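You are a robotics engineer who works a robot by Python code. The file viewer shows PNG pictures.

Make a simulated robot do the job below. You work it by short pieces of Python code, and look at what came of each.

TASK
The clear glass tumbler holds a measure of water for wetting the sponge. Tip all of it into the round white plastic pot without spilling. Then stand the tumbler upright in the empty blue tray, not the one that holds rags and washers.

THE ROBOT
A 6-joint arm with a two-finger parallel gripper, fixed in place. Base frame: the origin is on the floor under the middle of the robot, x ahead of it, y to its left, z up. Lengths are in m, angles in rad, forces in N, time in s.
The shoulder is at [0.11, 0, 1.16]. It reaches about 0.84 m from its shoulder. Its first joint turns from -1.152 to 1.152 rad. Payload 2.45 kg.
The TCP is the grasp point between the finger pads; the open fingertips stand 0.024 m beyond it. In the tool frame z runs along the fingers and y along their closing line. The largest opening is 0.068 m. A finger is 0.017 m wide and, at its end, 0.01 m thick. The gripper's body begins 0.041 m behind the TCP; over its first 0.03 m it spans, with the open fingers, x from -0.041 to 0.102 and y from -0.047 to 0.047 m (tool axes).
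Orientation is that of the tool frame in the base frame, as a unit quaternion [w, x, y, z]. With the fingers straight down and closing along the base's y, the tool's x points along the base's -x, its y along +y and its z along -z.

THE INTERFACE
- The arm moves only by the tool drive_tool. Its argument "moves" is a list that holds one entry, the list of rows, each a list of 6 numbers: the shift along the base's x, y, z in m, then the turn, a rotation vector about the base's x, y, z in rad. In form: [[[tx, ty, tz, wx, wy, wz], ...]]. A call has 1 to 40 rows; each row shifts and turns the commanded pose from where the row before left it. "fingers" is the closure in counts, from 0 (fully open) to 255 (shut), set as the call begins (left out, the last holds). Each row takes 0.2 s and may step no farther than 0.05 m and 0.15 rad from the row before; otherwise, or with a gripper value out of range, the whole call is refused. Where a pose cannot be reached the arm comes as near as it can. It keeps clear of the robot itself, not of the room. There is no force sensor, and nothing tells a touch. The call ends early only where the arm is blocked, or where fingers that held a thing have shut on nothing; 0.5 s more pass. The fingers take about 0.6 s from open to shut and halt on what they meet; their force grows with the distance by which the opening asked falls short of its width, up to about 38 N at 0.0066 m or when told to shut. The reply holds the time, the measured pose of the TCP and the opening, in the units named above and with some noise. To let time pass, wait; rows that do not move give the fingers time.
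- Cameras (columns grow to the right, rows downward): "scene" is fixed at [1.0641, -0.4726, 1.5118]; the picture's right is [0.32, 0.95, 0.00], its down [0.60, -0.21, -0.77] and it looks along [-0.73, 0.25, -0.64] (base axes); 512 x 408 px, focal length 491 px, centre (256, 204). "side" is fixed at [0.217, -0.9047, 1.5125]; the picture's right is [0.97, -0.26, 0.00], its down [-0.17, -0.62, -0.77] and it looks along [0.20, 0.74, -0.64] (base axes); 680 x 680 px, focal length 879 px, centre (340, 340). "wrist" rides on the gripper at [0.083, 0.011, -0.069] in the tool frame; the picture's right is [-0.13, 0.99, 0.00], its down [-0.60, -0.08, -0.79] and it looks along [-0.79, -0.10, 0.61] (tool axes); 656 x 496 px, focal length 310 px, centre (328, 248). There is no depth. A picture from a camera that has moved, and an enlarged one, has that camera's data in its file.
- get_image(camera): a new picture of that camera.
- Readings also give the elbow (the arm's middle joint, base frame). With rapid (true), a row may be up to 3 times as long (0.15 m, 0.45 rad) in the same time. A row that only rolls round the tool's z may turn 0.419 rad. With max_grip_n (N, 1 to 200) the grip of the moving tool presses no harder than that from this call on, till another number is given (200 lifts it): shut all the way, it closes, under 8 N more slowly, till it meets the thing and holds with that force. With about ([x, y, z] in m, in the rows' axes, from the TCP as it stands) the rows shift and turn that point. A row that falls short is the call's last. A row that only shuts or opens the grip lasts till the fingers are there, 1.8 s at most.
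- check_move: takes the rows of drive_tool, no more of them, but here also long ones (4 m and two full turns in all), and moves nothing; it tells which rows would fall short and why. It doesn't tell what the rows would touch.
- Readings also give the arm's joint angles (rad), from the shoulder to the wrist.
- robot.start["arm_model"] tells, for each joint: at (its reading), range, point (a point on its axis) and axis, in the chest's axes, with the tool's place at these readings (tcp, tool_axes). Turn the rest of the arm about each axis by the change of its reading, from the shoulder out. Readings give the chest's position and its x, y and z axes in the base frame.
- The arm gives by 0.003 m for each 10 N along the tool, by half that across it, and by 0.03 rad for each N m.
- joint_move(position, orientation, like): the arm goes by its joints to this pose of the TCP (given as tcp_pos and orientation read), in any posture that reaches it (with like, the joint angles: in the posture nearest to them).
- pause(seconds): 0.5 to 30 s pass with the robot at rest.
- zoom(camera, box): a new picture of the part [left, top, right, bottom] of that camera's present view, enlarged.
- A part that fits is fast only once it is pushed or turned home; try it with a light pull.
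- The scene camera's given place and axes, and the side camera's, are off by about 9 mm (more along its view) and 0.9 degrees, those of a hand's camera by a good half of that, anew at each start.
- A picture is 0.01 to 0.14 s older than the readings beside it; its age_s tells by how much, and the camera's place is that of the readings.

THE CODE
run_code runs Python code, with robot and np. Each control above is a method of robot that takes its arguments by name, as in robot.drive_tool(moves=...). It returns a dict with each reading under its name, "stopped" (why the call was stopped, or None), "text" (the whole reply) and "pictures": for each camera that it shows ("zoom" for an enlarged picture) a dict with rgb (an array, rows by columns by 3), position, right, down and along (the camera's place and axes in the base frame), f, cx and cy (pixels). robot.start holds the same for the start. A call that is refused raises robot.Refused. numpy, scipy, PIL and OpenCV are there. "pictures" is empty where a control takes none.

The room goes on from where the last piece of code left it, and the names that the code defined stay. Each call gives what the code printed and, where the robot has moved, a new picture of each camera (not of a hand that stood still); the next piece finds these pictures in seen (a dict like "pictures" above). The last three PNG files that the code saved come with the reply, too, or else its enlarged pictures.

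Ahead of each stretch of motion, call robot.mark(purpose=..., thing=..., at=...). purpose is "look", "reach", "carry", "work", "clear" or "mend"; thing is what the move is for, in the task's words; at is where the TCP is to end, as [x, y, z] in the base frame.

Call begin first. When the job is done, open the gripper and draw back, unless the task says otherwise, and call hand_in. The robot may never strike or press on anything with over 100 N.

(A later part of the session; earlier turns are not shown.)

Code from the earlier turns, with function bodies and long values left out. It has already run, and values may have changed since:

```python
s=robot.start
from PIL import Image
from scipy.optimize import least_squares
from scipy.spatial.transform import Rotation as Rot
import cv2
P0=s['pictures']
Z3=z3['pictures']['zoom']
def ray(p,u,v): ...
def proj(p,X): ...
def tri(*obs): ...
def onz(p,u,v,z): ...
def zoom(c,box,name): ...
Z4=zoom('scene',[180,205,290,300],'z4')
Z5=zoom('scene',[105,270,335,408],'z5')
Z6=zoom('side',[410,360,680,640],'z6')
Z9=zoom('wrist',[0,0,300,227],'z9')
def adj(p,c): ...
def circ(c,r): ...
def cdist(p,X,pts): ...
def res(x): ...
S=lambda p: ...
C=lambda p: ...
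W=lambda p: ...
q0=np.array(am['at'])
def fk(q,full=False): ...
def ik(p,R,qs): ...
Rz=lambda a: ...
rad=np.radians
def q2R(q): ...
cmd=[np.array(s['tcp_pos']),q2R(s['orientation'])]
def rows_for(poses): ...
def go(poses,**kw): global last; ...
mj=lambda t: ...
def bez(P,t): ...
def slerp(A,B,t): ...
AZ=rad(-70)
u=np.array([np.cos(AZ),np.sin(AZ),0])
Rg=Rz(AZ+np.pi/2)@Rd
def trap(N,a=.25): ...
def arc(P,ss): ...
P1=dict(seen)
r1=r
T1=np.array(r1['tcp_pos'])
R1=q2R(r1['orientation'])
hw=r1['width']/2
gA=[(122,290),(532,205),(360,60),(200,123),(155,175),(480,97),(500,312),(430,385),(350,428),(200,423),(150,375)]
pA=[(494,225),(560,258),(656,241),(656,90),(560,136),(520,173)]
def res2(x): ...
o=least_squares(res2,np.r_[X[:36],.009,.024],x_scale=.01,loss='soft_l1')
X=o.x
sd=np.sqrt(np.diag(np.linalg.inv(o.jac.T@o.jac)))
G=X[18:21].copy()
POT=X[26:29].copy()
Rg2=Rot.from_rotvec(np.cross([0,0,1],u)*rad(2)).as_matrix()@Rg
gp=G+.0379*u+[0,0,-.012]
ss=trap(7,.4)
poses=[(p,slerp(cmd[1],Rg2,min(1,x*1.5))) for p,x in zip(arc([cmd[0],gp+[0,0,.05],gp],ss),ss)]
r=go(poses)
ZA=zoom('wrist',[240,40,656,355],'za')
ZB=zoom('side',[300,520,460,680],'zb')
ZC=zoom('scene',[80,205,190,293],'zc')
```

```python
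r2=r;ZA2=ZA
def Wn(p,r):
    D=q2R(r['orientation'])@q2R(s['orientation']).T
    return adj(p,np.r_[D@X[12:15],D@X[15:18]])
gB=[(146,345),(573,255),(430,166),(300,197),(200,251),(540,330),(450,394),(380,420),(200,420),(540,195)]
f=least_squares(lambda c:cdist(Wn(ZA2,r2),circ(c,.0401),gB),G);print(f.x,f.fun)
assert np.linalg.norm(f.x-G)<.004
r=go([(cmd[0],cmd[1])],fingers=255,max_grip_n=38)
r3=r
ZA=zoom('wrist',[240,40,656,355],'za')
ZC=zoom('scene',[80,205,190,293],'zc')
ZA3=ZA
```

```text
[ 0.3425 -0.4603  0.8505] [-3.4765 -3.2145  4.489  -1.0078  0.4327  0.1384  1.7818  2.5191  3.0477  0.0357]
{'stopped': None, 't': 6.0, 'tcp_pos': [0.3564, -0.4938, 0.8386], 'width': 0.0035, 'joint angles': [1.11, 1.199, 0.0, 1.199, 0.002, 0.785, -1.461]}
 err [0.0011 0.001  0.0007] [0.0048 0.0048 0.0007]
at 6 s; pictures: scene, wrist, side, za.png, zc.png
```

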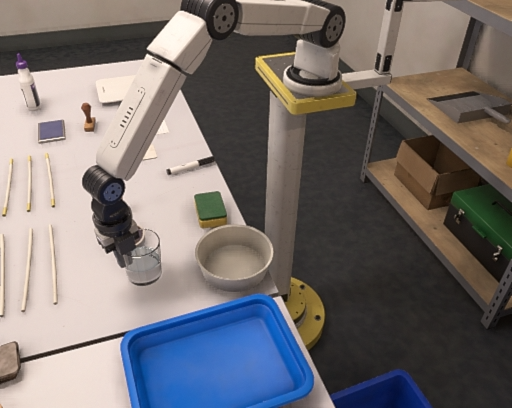

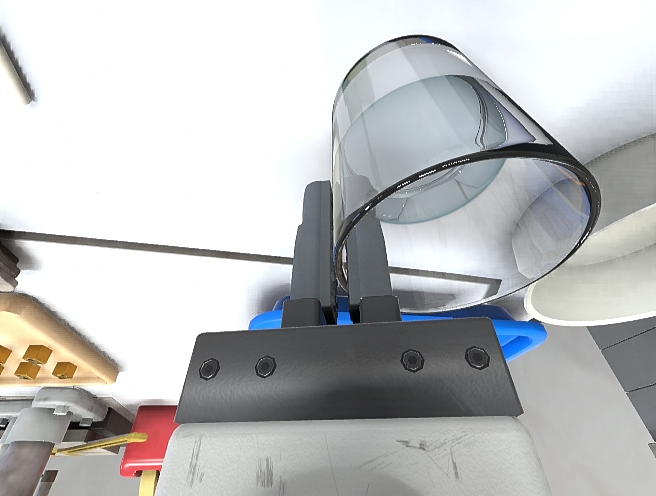

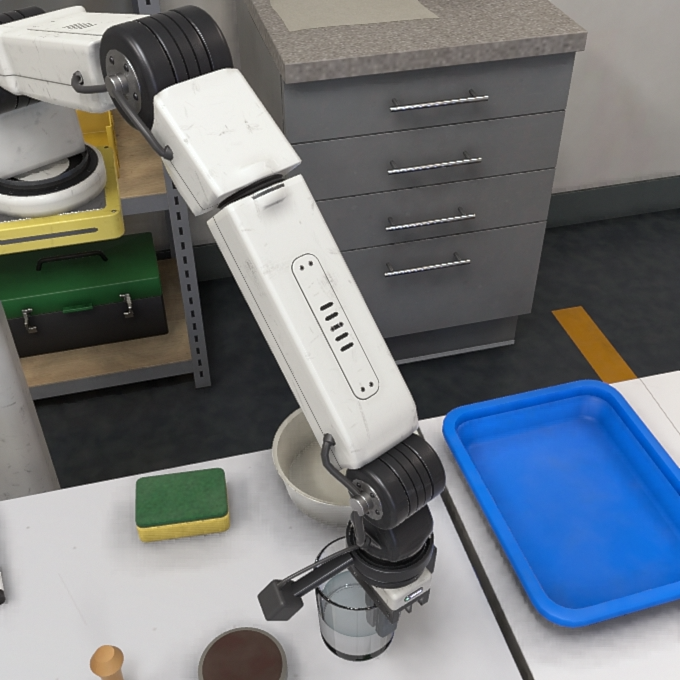

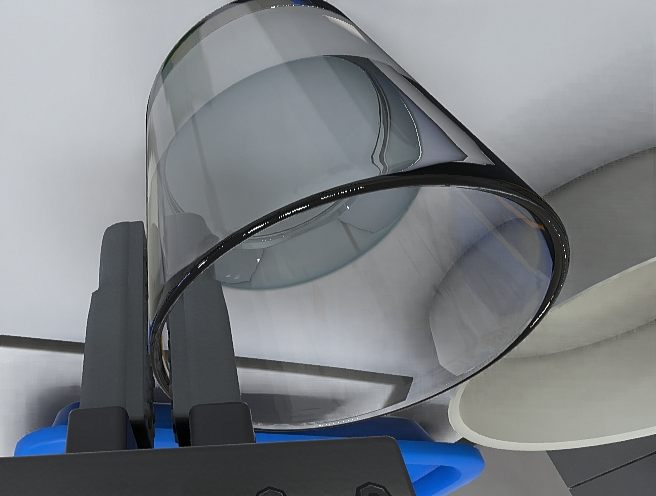

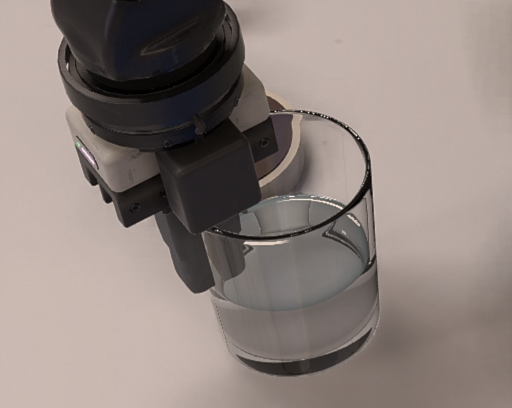

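```python
T3=np.array(r3['tcp_pos']);R3=q2R(r3['orientation'])
LIP0=G-.040*u
LT=Rg2.T@(LIP0-gp)      # lip in tool frame
glass_t=np.concatenate([(circ((G[0],G[1],G[2]-h),.0401-h*.035)[::20]-gp)@Rg2 for h in np.linspace(0,.09,19)])
DAZ=rad(72);d=np.array([np.cos(DAZ),np.sin(DAZ),0])
def gpose(lip,daz,tilt):
    dd=np.array([np.cos(daz),np.sin(daz),0])
    R=Rot.from_rotvec(np.cross([0,0,1],dd)*tilt).as_matrix()@Rz(daz-(AZ+np.pi))@Rg2
    return lip-R@LT,R
potrim=np.concatenate([circ(POT,.081)[::4],circ(POT,.075)[::4],circ(POT-[0,0,.025],.074)[::4]])
hand_t=np.array([[.047*np.cos(a),.047*np.sin(a),-z] for a in np.linspace(0,6.28,24) for z in np.linspace(.041,.22,20)])
from scipy.spatial import cKDTree
kd=cKDTree(potrim)
def clr(ps):
    p,R=ps;g=glass_t@R.T+p;h=hand_t@R.T+p
    return round(kd.query(g)[0].min(),3),round(g[:,2].min(),3),round(kd.query(h)[0].min(),3)
from scipy.interpolate import PchipInterpolator as PC
Hf=PC([35,50,60,70,80,90,110],[.092,.062,.047,.035,.028,.026,.028]);Ef=PC([35,60,90,110],[.036,.032,.025,.02])
def pour(t):return gpose(POT-float(Ef(t))*d+[0,0,float(Hf(t))],DAZ,rad(t))
L1=POT-float(Ef(38))*d+[0,0,float(Hf(38))]
ss=trap(17,.35)
carry=[gpose(l,AZ+np.pi+(DAZ-AZ-np.pi)*mj(np.clip((x-.08)/.92,0,1)),rad(38)*np.clip((x-.3)/.7,0,1)**1.6) for l,x in zip(arc([LIP0,LIP0+[0,0,.085],L1-.06*d+[0,0,.04],L1],ss),ss)]
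print([clr(p) for p in carry]);print([clr(pour(t)) for t in range(38,111,6)])
print(np.abs(rows_for(carry)).max(0))
print(robot.check_move(moves=[rows_for(carry+[pour(t) for t in range(42,111,4)])])['text'])
```

```text
[(np.float64(0.067), np.float64(0.761), np.float64(0.117)), (np.float64(0.067), np.float64(0.764), np.float64(0.119)), (np.float64(0.067), np.float64(0.771), np.float64(0.124)), (np.float64(0.066), np.float64(0.782), np.float64(0.13)), (np.float64(0.064), np.float64(0.795), np.float64(0.138)), (np.float64(0.06), np.float64(0.808), np.float64(0.146)), (np.float64(0.055), np.float64(0.82), np.float64(0.152)), (np.float64(0.051), np.float64(0.828), np.float64(0.155)), (np.float64(0.046), np.float64(0.832), np.float64(0.155)), (np.float64(0.04), np.float64(0.833), np.float64(0.151)), (np.float64(0.035), np.float64(0.832), np.float64(0.147)), (np.float64(0.029), np.float64(0.83), np.float64(0.143)), (np.float64(0.025), np.float64(0.829), np.float64(0.139)), (np.float64(0.023), np.float64(0.828), np.float64(0.136)), (np.float64(0.021), np.float64(0.827), np.float64(0.134)), (np.float64(0.021), np.float64(0.827), np.float64(0.134)), (np.float64(0.02), np.float64(0.827), np.float64(0.133))]
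[(np.float64(0.02), np.float64(0.827), np.float64(0.133)), (np.float64(0.02), np.float64(0.821), np.float64(0.123)), (np.float64(0.02), np.float64(0.817), np.float64(0.115)), (np.float64(0.019), np.float64(0.815), np.float64(0.108)), (np.float64(0.018), np.float64(0.815), np.float64(0.102)), (np.float64(0.017), np.float64(0.817), np.float64(0.096)), (np.float64(0.018), np.float64(0.82), np.float64(0.092)), (np.float64(0.02), np.float64(0.826), np.float64(0.08)), (np.float64(0.024), np.float64(0.834), np.float64(0.068)), (np.float64(0.029), np.float64(0.837), np.float64(0.057)), (np.float64(0.035), np.float64(0.837), np.float64(0.047)), (np.float64(0.04), np.float64(0.837), np.float64(0.036)), (np.float64(0.046), np.float64(0.839), np.float64(0.027))]
[0.0036 0.0155 0.0135 0.0962 0.0274 0.1129]
every row is in reach
at 6 s; pictures: scene, wrist, side
```

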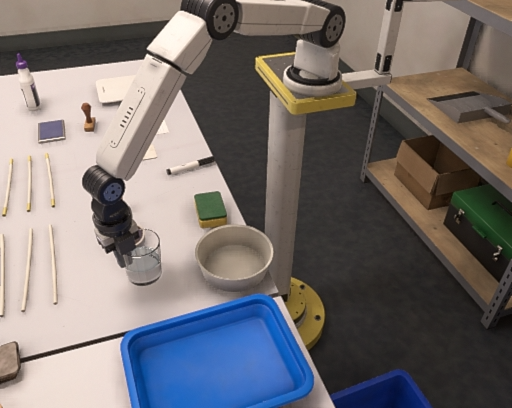

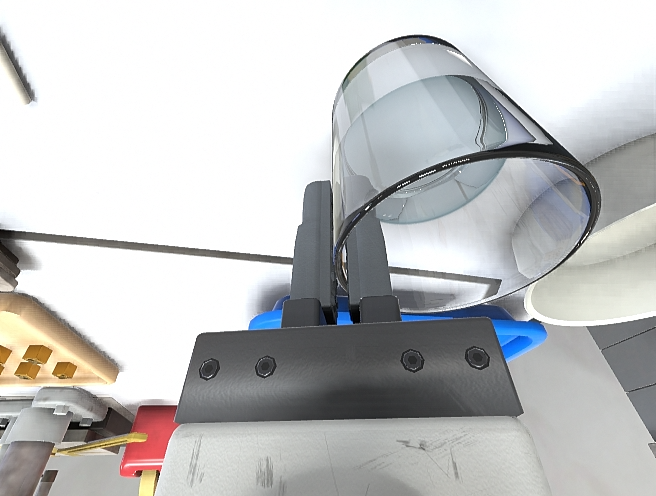

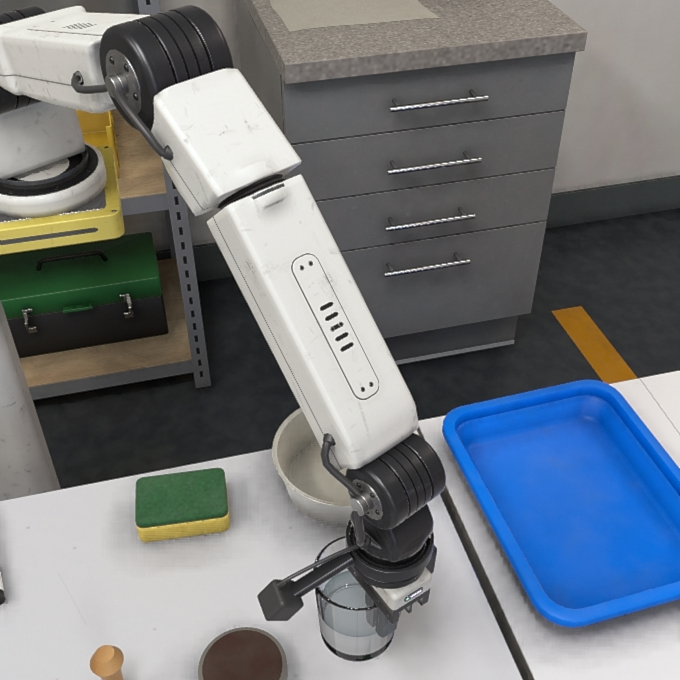

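```python
ss=trap(22,.4)
carry=[gpose(l,AZ+np.pi+(DAZ-AZ-np.pi)*mj(np.clip((x-.08)/.92,0,1)),rad(38)*np.clip((x-.3)/.7,0,1)**1.5) for l,x in zip(arc([LIP0,LIP0+[0,0,.085],L1-.06*d+[0,0,.04],L1],ss),ss)]
robot.mark(purpose='carry',thing='clear glass tumbler',at=carry[-1][0].tolist())
r=go(carry);r4=r
ZA=zoom('wrist',[240,40,656,355],'za')
ZB=zoom('side',[240,350,480,590],'zb')
ZC=zoom('scene',[140,170,300,298],'zc')
def over(r,items):
    T=np.array(r['tcp_pos']);R=q2R(r['orientation']);g=glass_t@R.T+T
    for nm,p,A in items:
        im=p['rgb'].copy()
        for q in proj(A(p),np.r_[g[:37],g[-37:],circ(POT,.081)[::15]]):
            if np.abs(q).max()<2000:cv2.circle(im,(int(round(q[0])),int(round(q[1]))),1,(255,0,0),-1)
        Image.fromarray(im).save(nm+'.png')
over(r,(('za',ZA,lambda p:Wn(p,r)),('zb',ZB,S),('zc',ZC,C)))
```

```text
{'stopped': None, 't': 10.5, 'tcp_pos': [0.3488, -0.3754, 0.9338], 'width': 0.0034, 'joint angles': [0.798, 0.707, 0.0, 2.037, -1.449, 0.55, 0.857]}
 err [-0.0003  0.0003 -0.0007] [-0.     -0.0014 -0.0022]
at 12 s; pictures: scene, wrist, side, za.png, zb.png, zc.png
```

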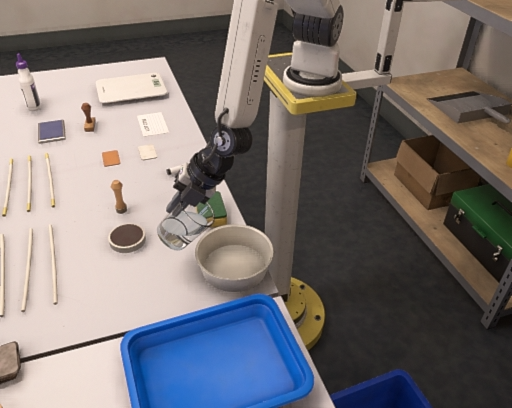

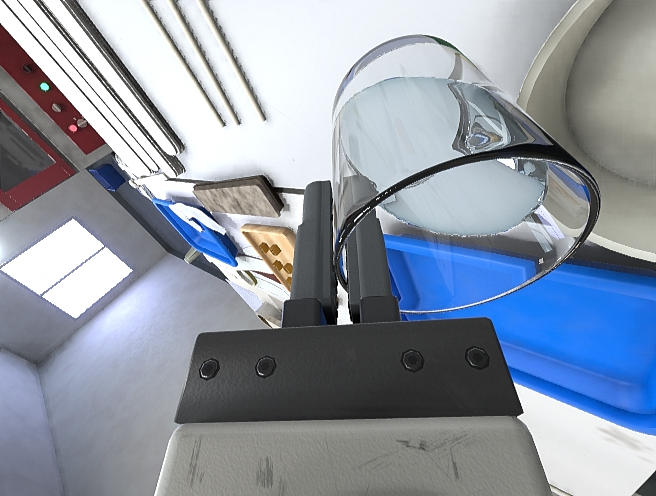

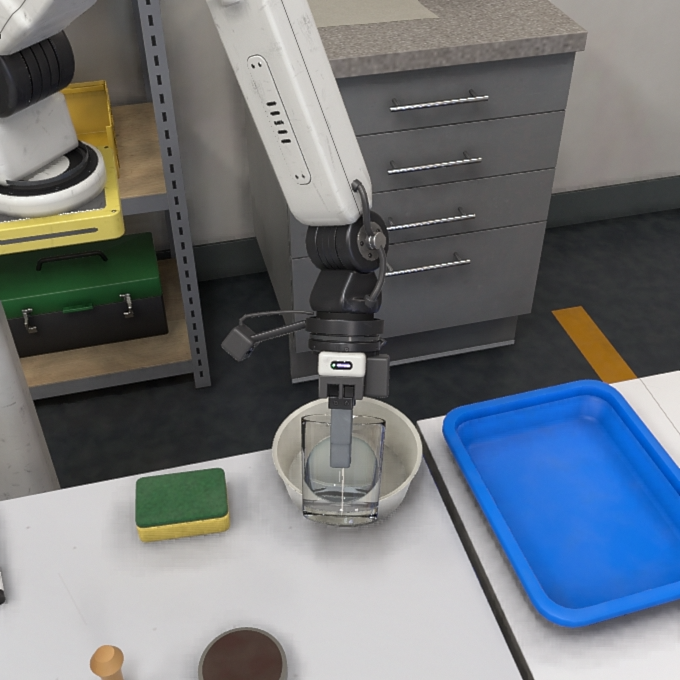

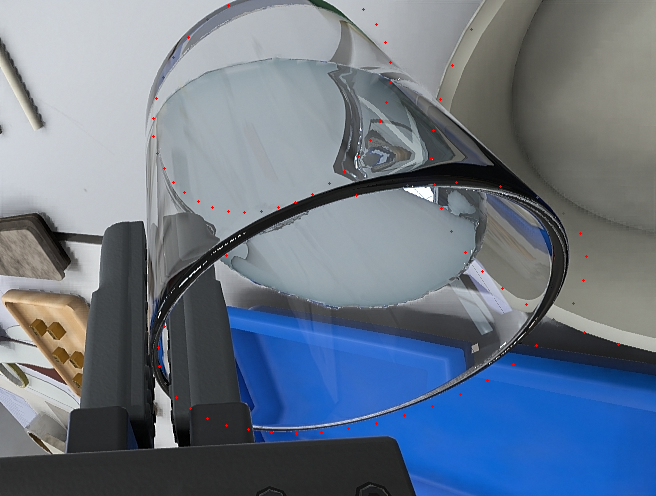

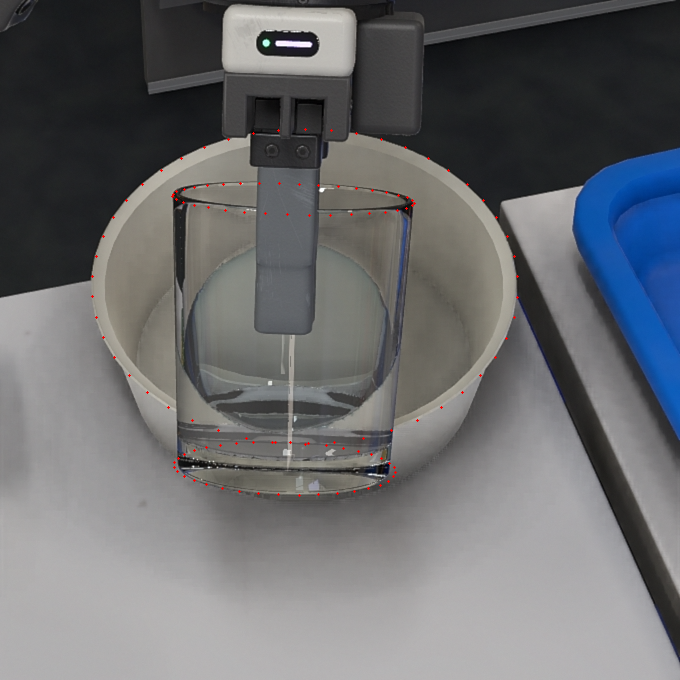

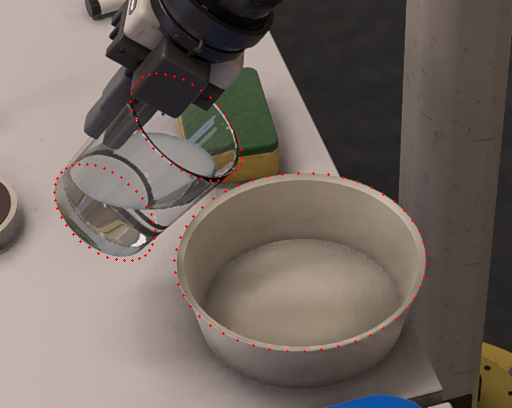

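```python
H38,E38=float(Hf(38)),float(Ef(38))
Hf=PC([38,50,60,70,80,90,110],[H38,.066,.051,.039,.030,.026,.028]);Ef=PC([38,52,90,110],[E38,.025,.021,.018])
v=np.interp(np.arange(40),[0,2,5,9,30,36,39],[.8,2.2,2,1.35,1.35,1.9,1.2]);tt=38+np.cumsum(v)/v.sum()*(97-38)
pp=[pour(t) for t in tt];print(tt.round(0),min(clr(p)[0] for p in pp))
robot.mark(purpose='work',thing='water from the tumbler into the round white plastic pot',at=pour(110)[0].tolist())
r=go(pp)
if r['stopped'] is None:
    r=go([pour(97+13*x) for x in trap(6,.35)]+[pour(110)]*8)
r5=r
ZA=zoom('wrist',[240,0,656,315],'za')
ZB=zoom('side',[230,330,480,580],'zb')
ZC=zoom('scene',[160,175,320,303],'zc')
```

```text
[39. 40. 42. 45. 47. 49. 50. 52. 54. 55. 56. 58. 59. 60. 62. 63. 64. 66. 67. 68. 70. 71. 72. 74. 75. 76. 78. 79. 80. 82. 83. 84. 86. 87. 89. 91. 93. 94. 96.
 97.] 0.018
{'stopped': None, 't': 19.8, 'tcp_pos': [0.3746, -0.2975, 0.9162], 'width': 0.0035, 'joint angles': [0.386, 1.216, 0.0, 1.899, -1.646, 1.655, 1.55]}
 err [0.0002 0.0003 0.0007] [ 0.0007 -0.0039  0.0003]
{'stopped': None, 't': 22.7, 'tcp_pos': [0.3813, -0.2788, 0.9151], 'width': 0.0035, 'joint angles': [0.354, 1.342, 0.0, 1.799, -1.613, 1.883, 1.571]}
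 err [ 0.0008  0.0001 -0.0009] [ 0.0007 -0.0009  0.0009]
at 23 s; pictures: scene, wrist, side, za.png, zb.png, zc.png
```

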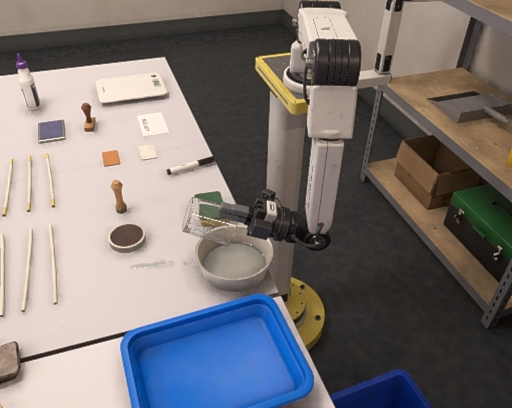

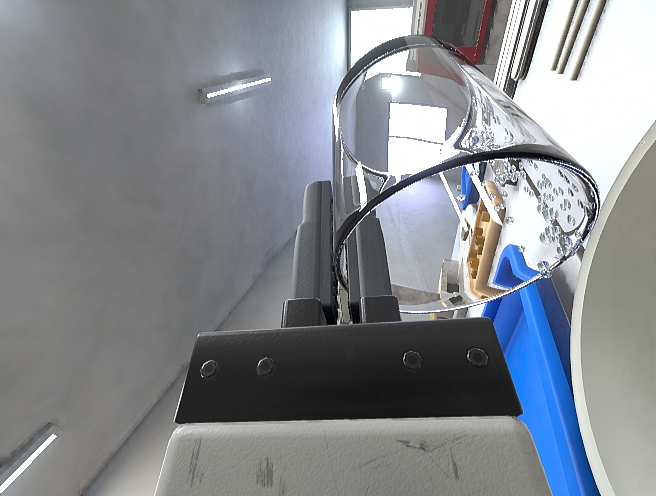

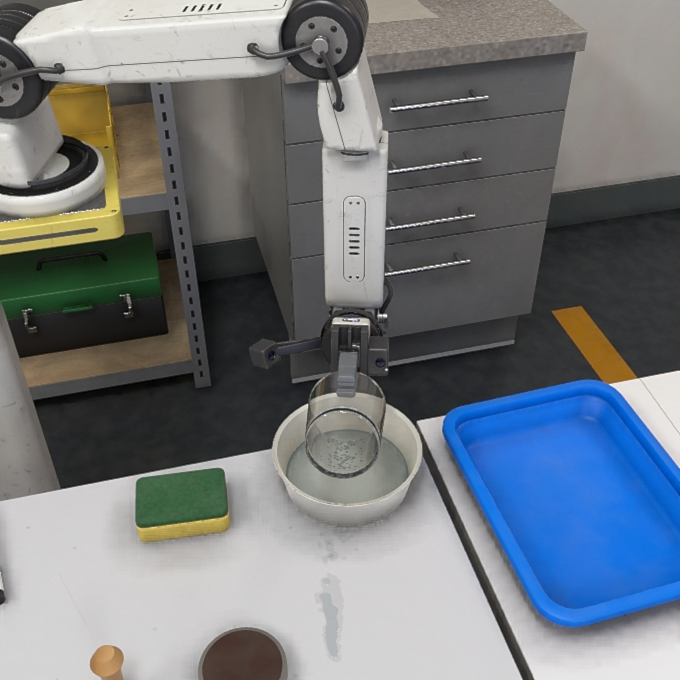

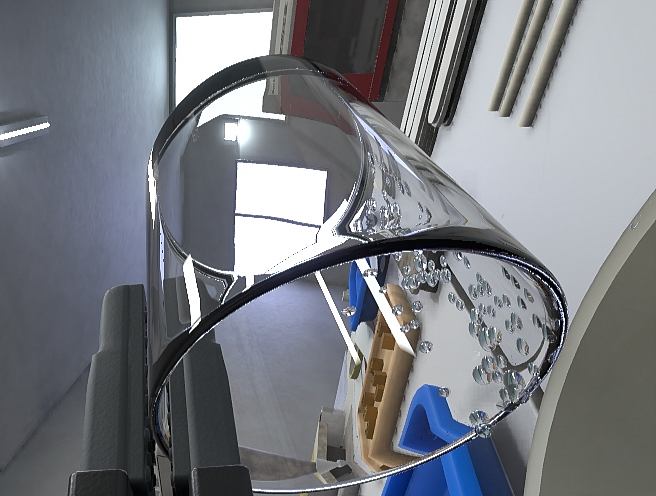

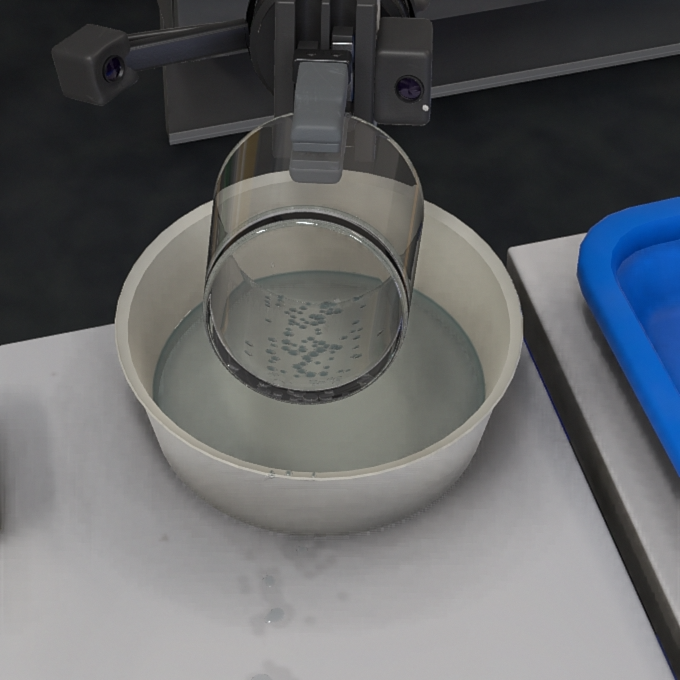

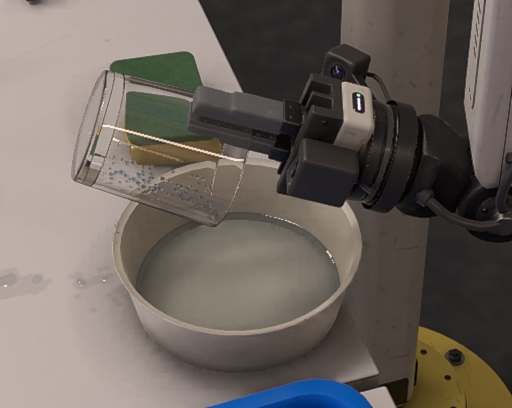

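```python
ZB5=ZB;ZC5=ZC
ZD=zoom('side',[255,515,415,675],'zd')
ZE=zoom('scene',[115,230,215,310],'ze')
print([onz(S(P0['side']),*q,.76).round(3) for q in[(329,576),(335,659),(320,600),(342,600)]])
wp3=[(330,271),(153,390),(486,390),(200,303),(440,310)];wp4=[(240,213),(136,285),(340,275),(170,233),(310,235)]
f=least_squares(lambda x:np.r_[cdist(S(ZB5),circ((POT[0],POT[1],x[0]),x[1]),wp3),cdist(C(ZC5),circ((POT[0],POT[1],x[0]),x[1]),wp4)],[.775,.066]);print('level',f.x,f.fun)
f2=least_squares(lambda x:np.r_[cdist(S(Z3),circ((POT[0],POT[1],x[0]),x[1]),[(330,230),(120,380),(541,375),(200,265),(460,265)]),cdist(C(Z4),circ((POT[0],POT[1],x[0]),x[1]),[(255,172),(122,260),(385,250)])],[.765,.064]);print('floor',f2.x,f2.fun)
print('ml',np.pi*((f.x[1]+f2.x[1])/2)**2*(f.x[0]-f2.x[0])*1e6)
```

```text
[array([ 0.33 , -0.395,  0.76 ]), array([ 0.313, -0.485,  0.76 ]), array([ 0.315, -0.42 ,  0.76 ]), array([ 0.336, -0.426,  0.76 ])]
level [0.7692 0.0679] [-1.7089  0.1551 -0.4637  3.6045 -1.561   0.4764 -1.1919  1.1731 -0.161  -0.466 ]
floor [0.7623 0.0657] [ 0.6081  0.7111 -0.3291  0.4373 -0.7728 -0.4804 -1.7945  1.2682]
ml 96.72012327199619
at 23 s; pictures: zd.png, ze.png
```

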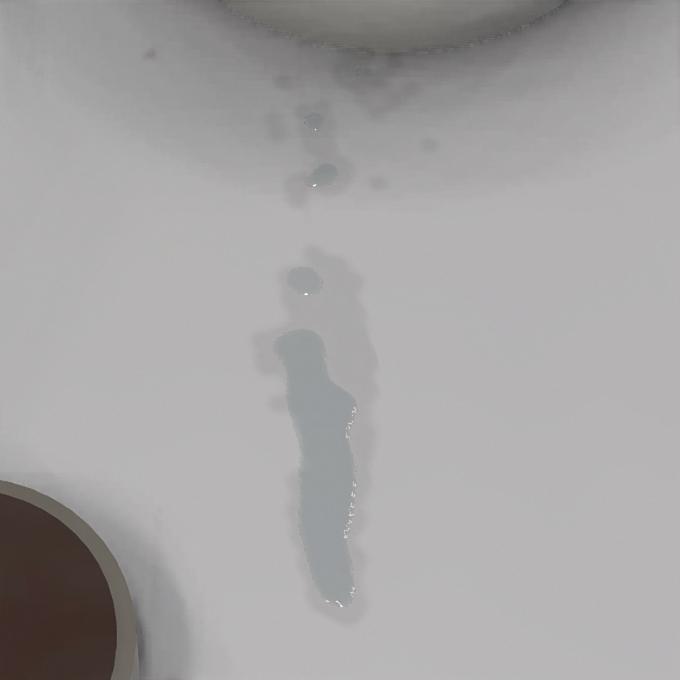

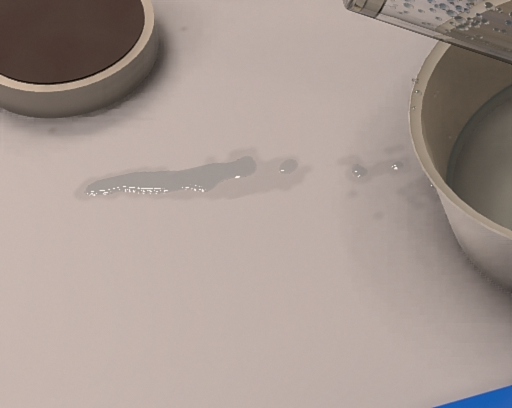

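```python
TR=np.array([.607,-.378]);DZ2=rad(80);d2=np.array([np.cos(DZ2),np.sin(DZ2),0])
La=POT-float(Ef(110))*d+[0,0,float(Hf(110))]
def place(zb):return gpose(np.r_[TR,zb+.09]+.04*d2,DZ2,0)
Lb=np.r_[TR,.783+.09]+.04*d2
N=26;ss=trap(N,.3)
tl=np.r_[110*(1-trap(20,.25)),np.zeros(N-20)]
back=[gpose(l,DAZ+(DZ2-DAZ)*x,rad(t)) for l,x,t in zip(arc([La,La+[0,0,.135],Lb+[0,0,.105],Lb],ss),ss,tl)]
for p,t in zip(back,tl):
    g=glass_t@p[1].T+p[0];print(round(t),p[0].round(3),[float(v) for v in clr(p)],g[:,0].min().round(3))
rw=np.array(rows_for(back));print(np.linalg.norm(rw[:,:3],axis=1).max(),np.linalg.norm(rw[:,3:],axis=1).max())
print(robot.check_move(moves=[rows_for(back+[place(.758)])])['text'])
```

```text
110 [ 0.38  -0.279  0.917] [0.047, 0.839, 0.029] 0.318
107 [ 0.379 -0.282  0.92 ] [0.049, 0.842, 0.036] 0.318
103 [ 0.378 -0.288  0.927] [0.051, 0.848, 0.049] 0.317
97 [ 0.377 -0.296  0.936] [0.055, 0.857, 0.069] 0.317
90 [ 0.377 -0.305  0.947] [0.061, 0.869, 0.093] 0.318
83 [ 0.38  -0.316  0.959] [0.067, 0.875, 0.117] 0.323
76 [ 0.386 -0.326  0.97 ] [0.072, 0.879, 0.134] 0.332
69 [ 0.396 -0.337  0.979] [0.074, 0.881, 0.146] 0.344
62 [ 0.407 -0.347  0.984] [0.075, 0.882, 0.156] 0.358
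55 [ 0.421 -0.357  0.987] [0.074, 0.881, 0.164] 0.374
48 [ 0.436 -0.367  0.986] [0.073, 0.879, 0.171] 0.391
41 [ 0.451 -0.376  0.983] [0.072, 0.875, 0.176] 0.409
34 [ 0.468 -0.383  0.978] [0.072, 0.872, 0.179] 0.428
27 [ 0.485 -0.39   0.971] [0.072, 0.867, 0.182] 0.448
20 [ 0.502 -0.396  0.961] [0.074, 0.862, 0.183] 0.467
13 [ 0.52  -0.401  0.95 ] [0.078, 0.857, 0.182] 0.487
7 [ 0.537 -0.404  0.938] [0.084, 0.851, 0.181] 0.505
3 [ 0.554 -0.407  0.926] [0.093, 0.844, 0.179] 0.522
0 [ 0.57  -0.41   0.914] [0.104, 0.836, 0.178] 0.537
0 [ 0.583 -0.412  0.903] [0.114, 0.825, 0.177] 0.55
0 [ 0.592 -0.414  0.891] [0.122, 0.813, 0.174] 0.559
0 [ 0.597 -0.415  0.879] [0.126, 0.801, 0.17] 0.564
0 [ 0.599 -0.415  0.87 ] [0.128, 0.792, 0.166] 0.566
0 [ 0.6   -0.415  0.864] [0.129, 0.786, 0.163] 0.567
0 [ 0.6   -0.415  0.862] [0.129, 0.784, 0.161] 0.567
0 [ 0.6   -0.415  0.861] [0.129, 0.783, 0.161] 0.567
0.02151339851948871 0.12352168276967862
every row is in reach
at 23 s; pictures: scene, wrist, side
```

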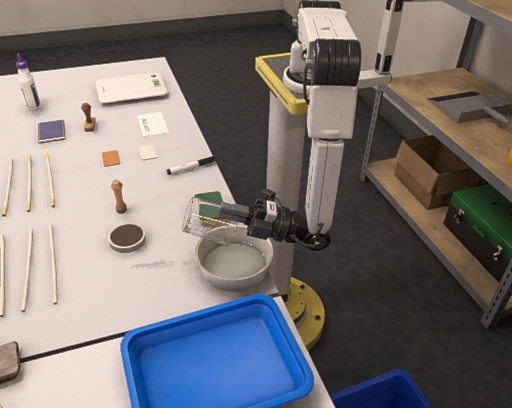

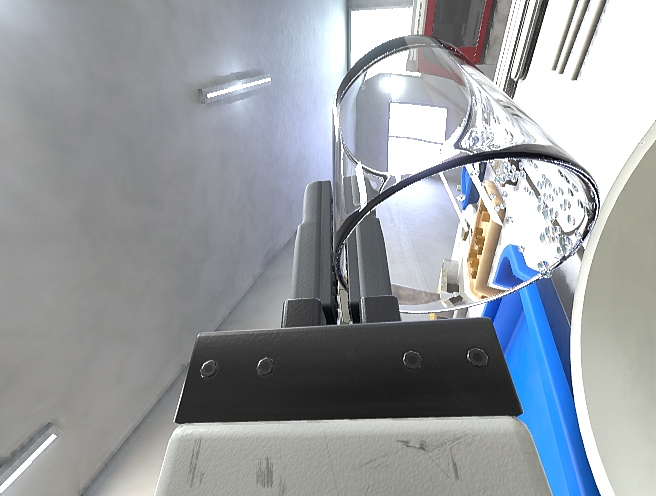

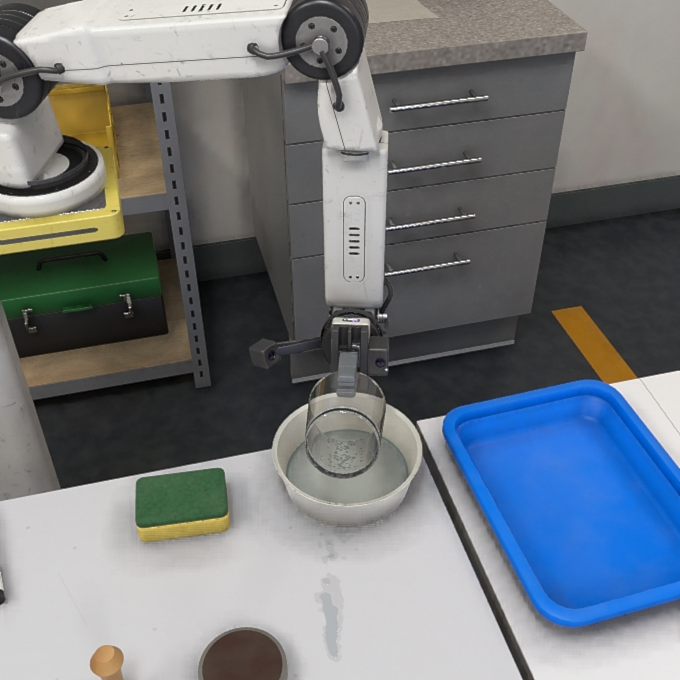

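```python
back=[gpose(l,DAZ+(DZ2-DAZ)*x,rad(t)) for l,x,t in zip(arc([La,La+[0,0,.115],Lb+[0,0,.095],Lb],ss),ss,tl)]
print(min(clr(p)[0] for p in back))
robot.mark(purpose='carry',thing='tumbler to the empty blue tray',at=place(.762)[0].tolist())
r=go(back);r6=r
ZB=zoom('side',[440,380,680,620],'zb')
ZC=zoom('scene',[130,265,310,408],'zc')
```

```text
0.047
{'stopped': None, 't': 28.2, 'tcp_pos': [0.6, -0.4141, 0.8607], 'width': 0.0035, 'joint angles': [0.709, 1.534, 0.0, 0.428, 0.03, 1.197, -0.545]}
 err [-0.0004  0.0012 -0.0003] [-0.0007  0.0011  0.0003]
at 28 s; pictures: scene, wrist, side, zb.png, zc.png
```

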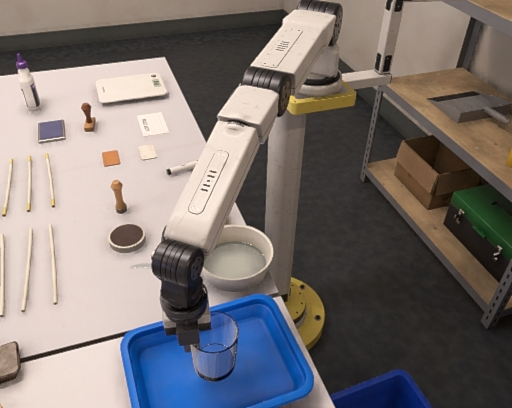

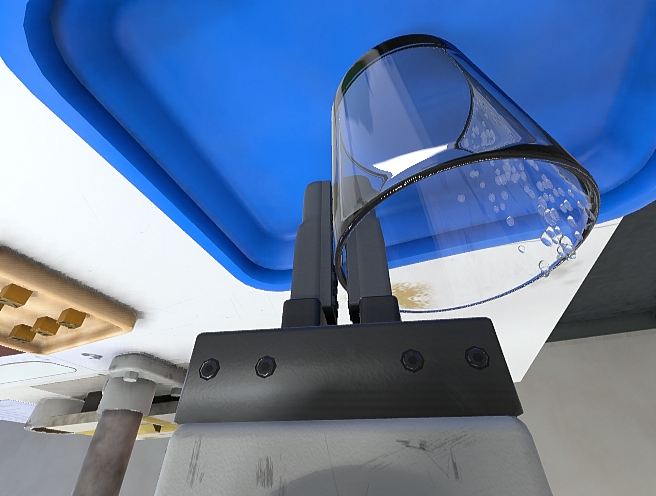

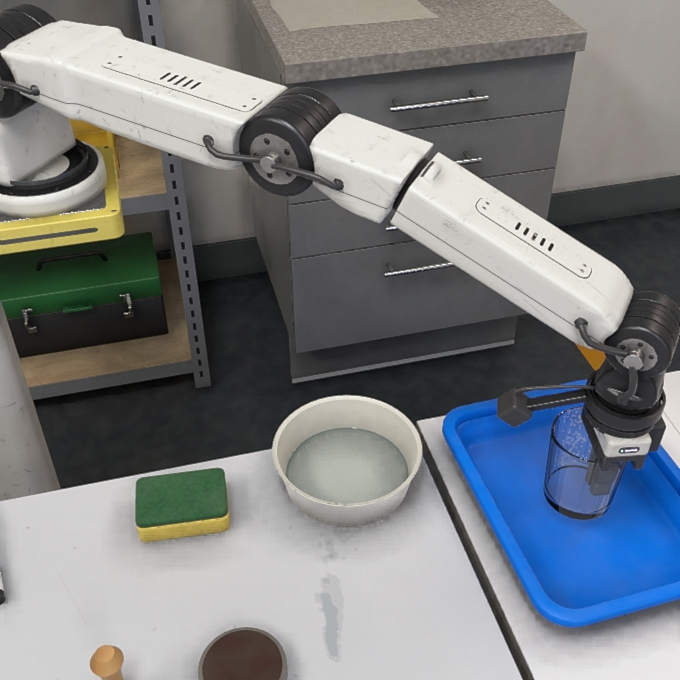

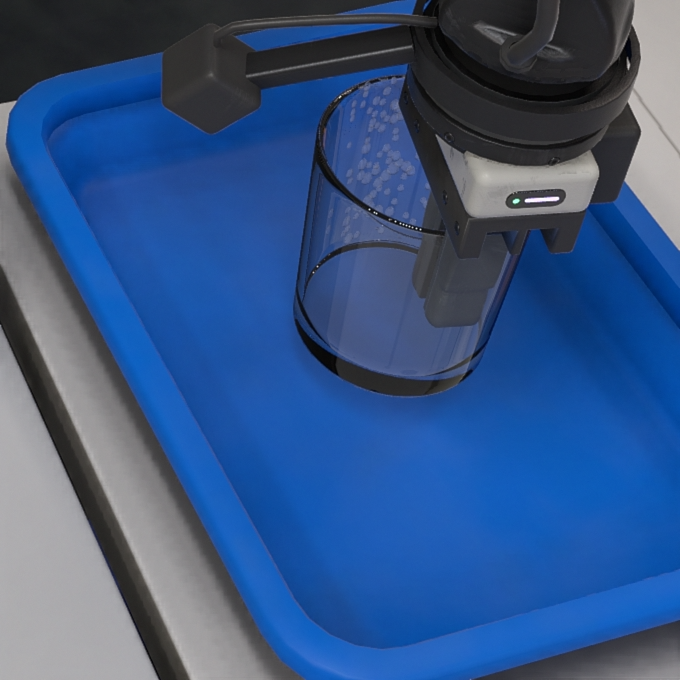

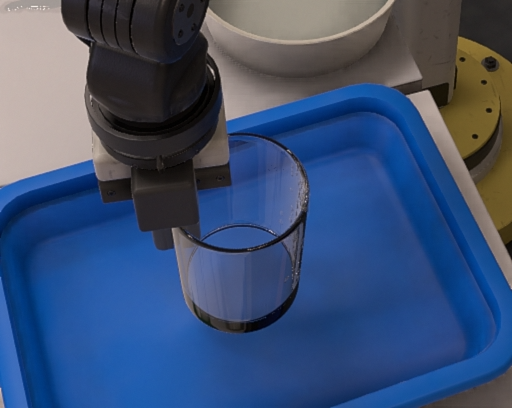

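```python
print('stain',tri((W(P0['wrist']),174,236),(Wn(seen['wrist'],r6),408,296)))
r=go([place(.783-.022*x) for x in (.12,.38,.63,.81,.92,.98,1)]);r7=r
ZB=zoom('side',[520,420,640,540],'zb')
ZC=zoom('scene',[165,315,275,403],'zc')
```

```text
stain (array([ 0.8061, -0.3986,  0.7812]), [0.0025, 0.0025])
{'stopped': None, 't': 29.6, 'tcp_pos': [0.5999, -0.4158, 0.8428], 'width': 0.0035, 'joint angles': [0.714, 1.625, 0.0, 0.309, 0.038, 1.229, -0.552]}
 err [-0.0005 -0.0005  0.0038] [ 0.0089 -0.0037 -0.0018]
at 30 s; pictures: scene, wrist, side, zb.png, zc.png
```

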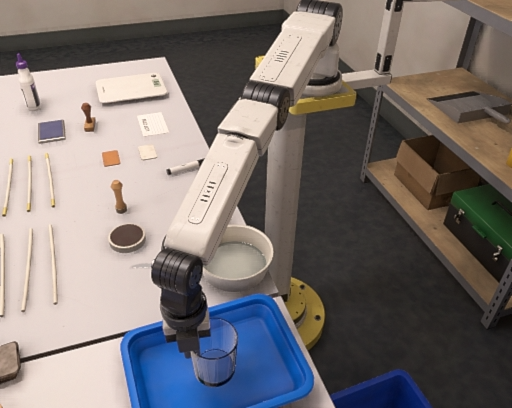

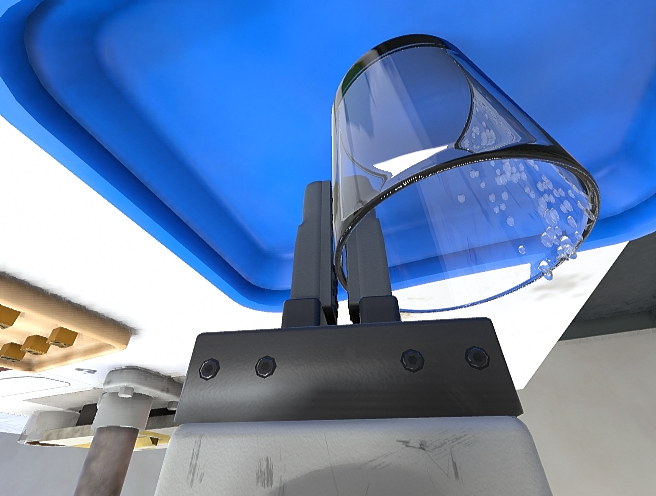

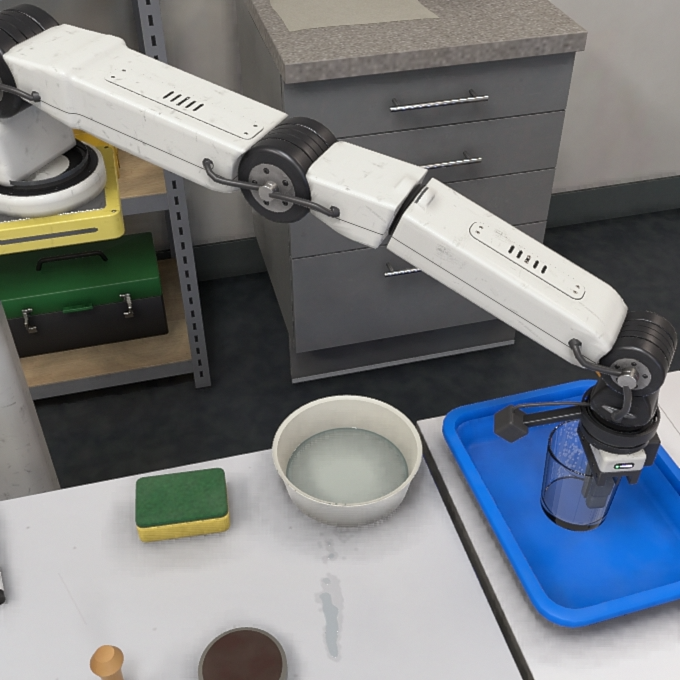

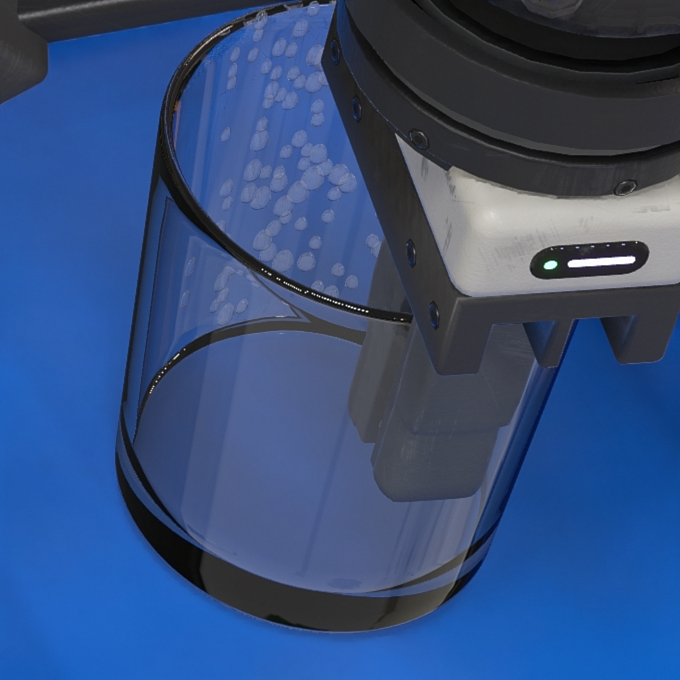

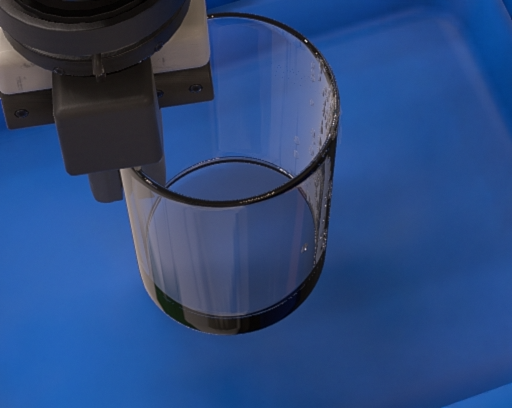

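```python
p0=cmd[0].copy();end=p0+[-.05,.045,.17]
robot.mark(purpose='clear',thing='clear glass tumbler',at=end.tolist())
Rk=cmd[1]
ps=[(p0+[0,0,.002],Rk),(p0+[0,0,.003],Rk),(p0+[0,0,.003],Rk),(p0+[0,0,.003],Rk)]+[(p,Rk) for p in arc([p0+[0,0,.003],p0+[0,0,.11],p0+[0,0,.14],end],trap(9,.35))]
r=go(ps,fingers=0)
ZB=zoom('side',[440,380,680,620],'zb')
ZC=zoom('scene',[95,210,335,408],'zc')
ZD=zoom('side',[200,385,490,675],'zd')
```

```text
{'stopped': None, 't': 32.7, 'tcp_pos': [0.5477, -0.3712, 1.01], 'width': 0.0676, 'joint angles': [0.714, 0.899, 0.0, 1.197, 0.035, 1.063, -0.557]}
 err [-0.0027 -0.0009  0.001 ] [0.0013 0.0009 0.0003]
at 33 s; pictures: scene, wrist, side, zb.png, zc.png, zd.png
```

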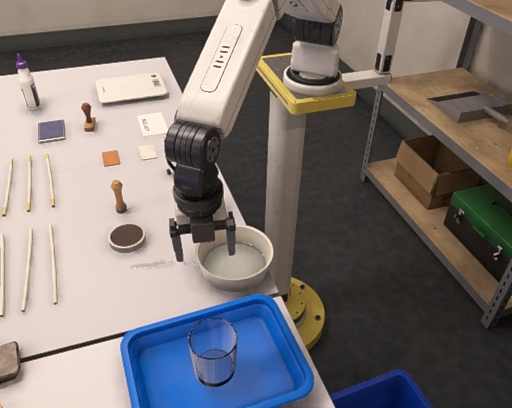

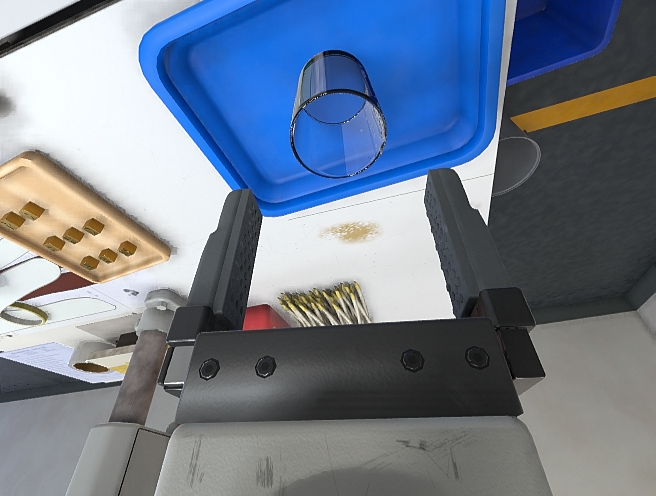

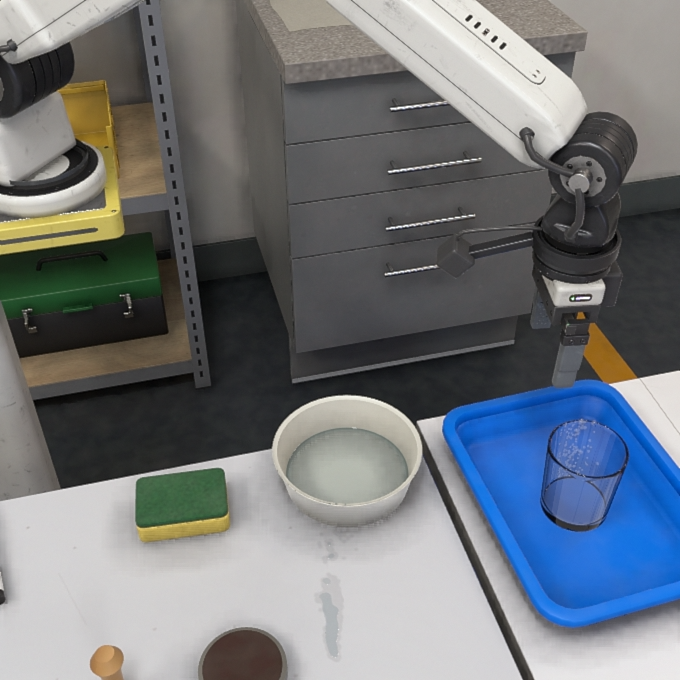

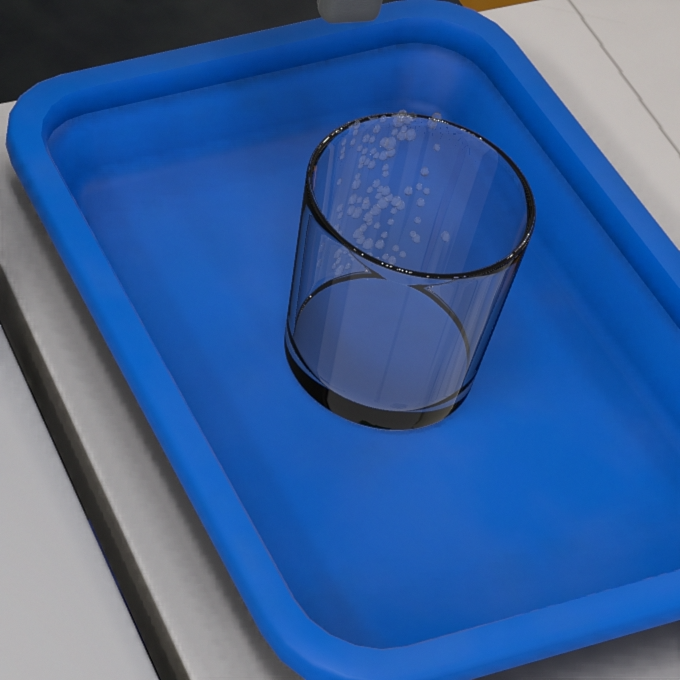

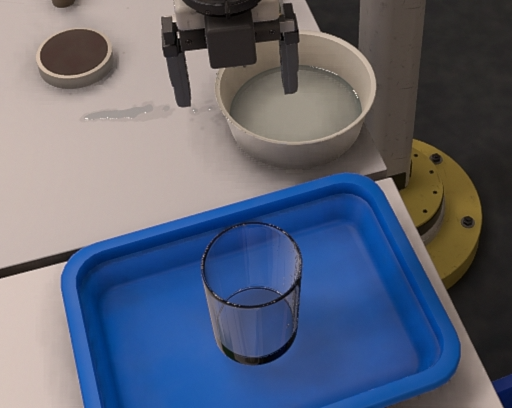

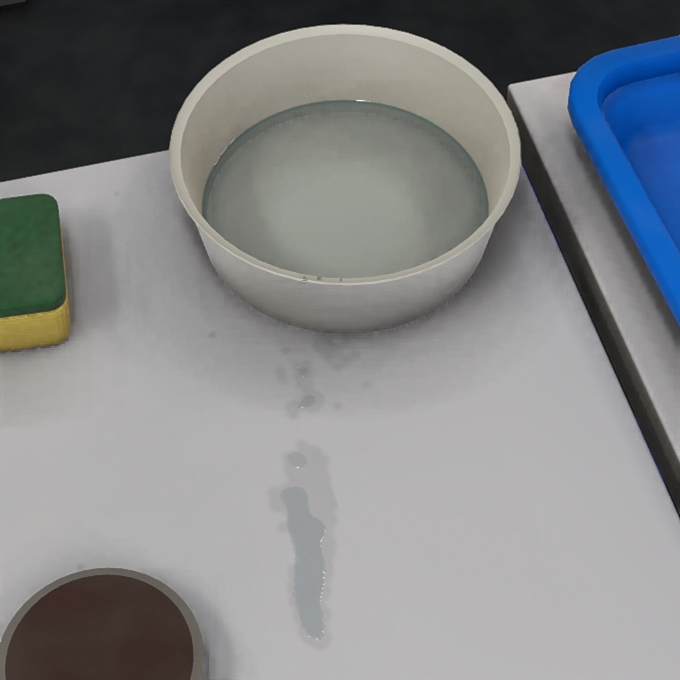

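Request:
hand_in()

```text
Handed in.
```

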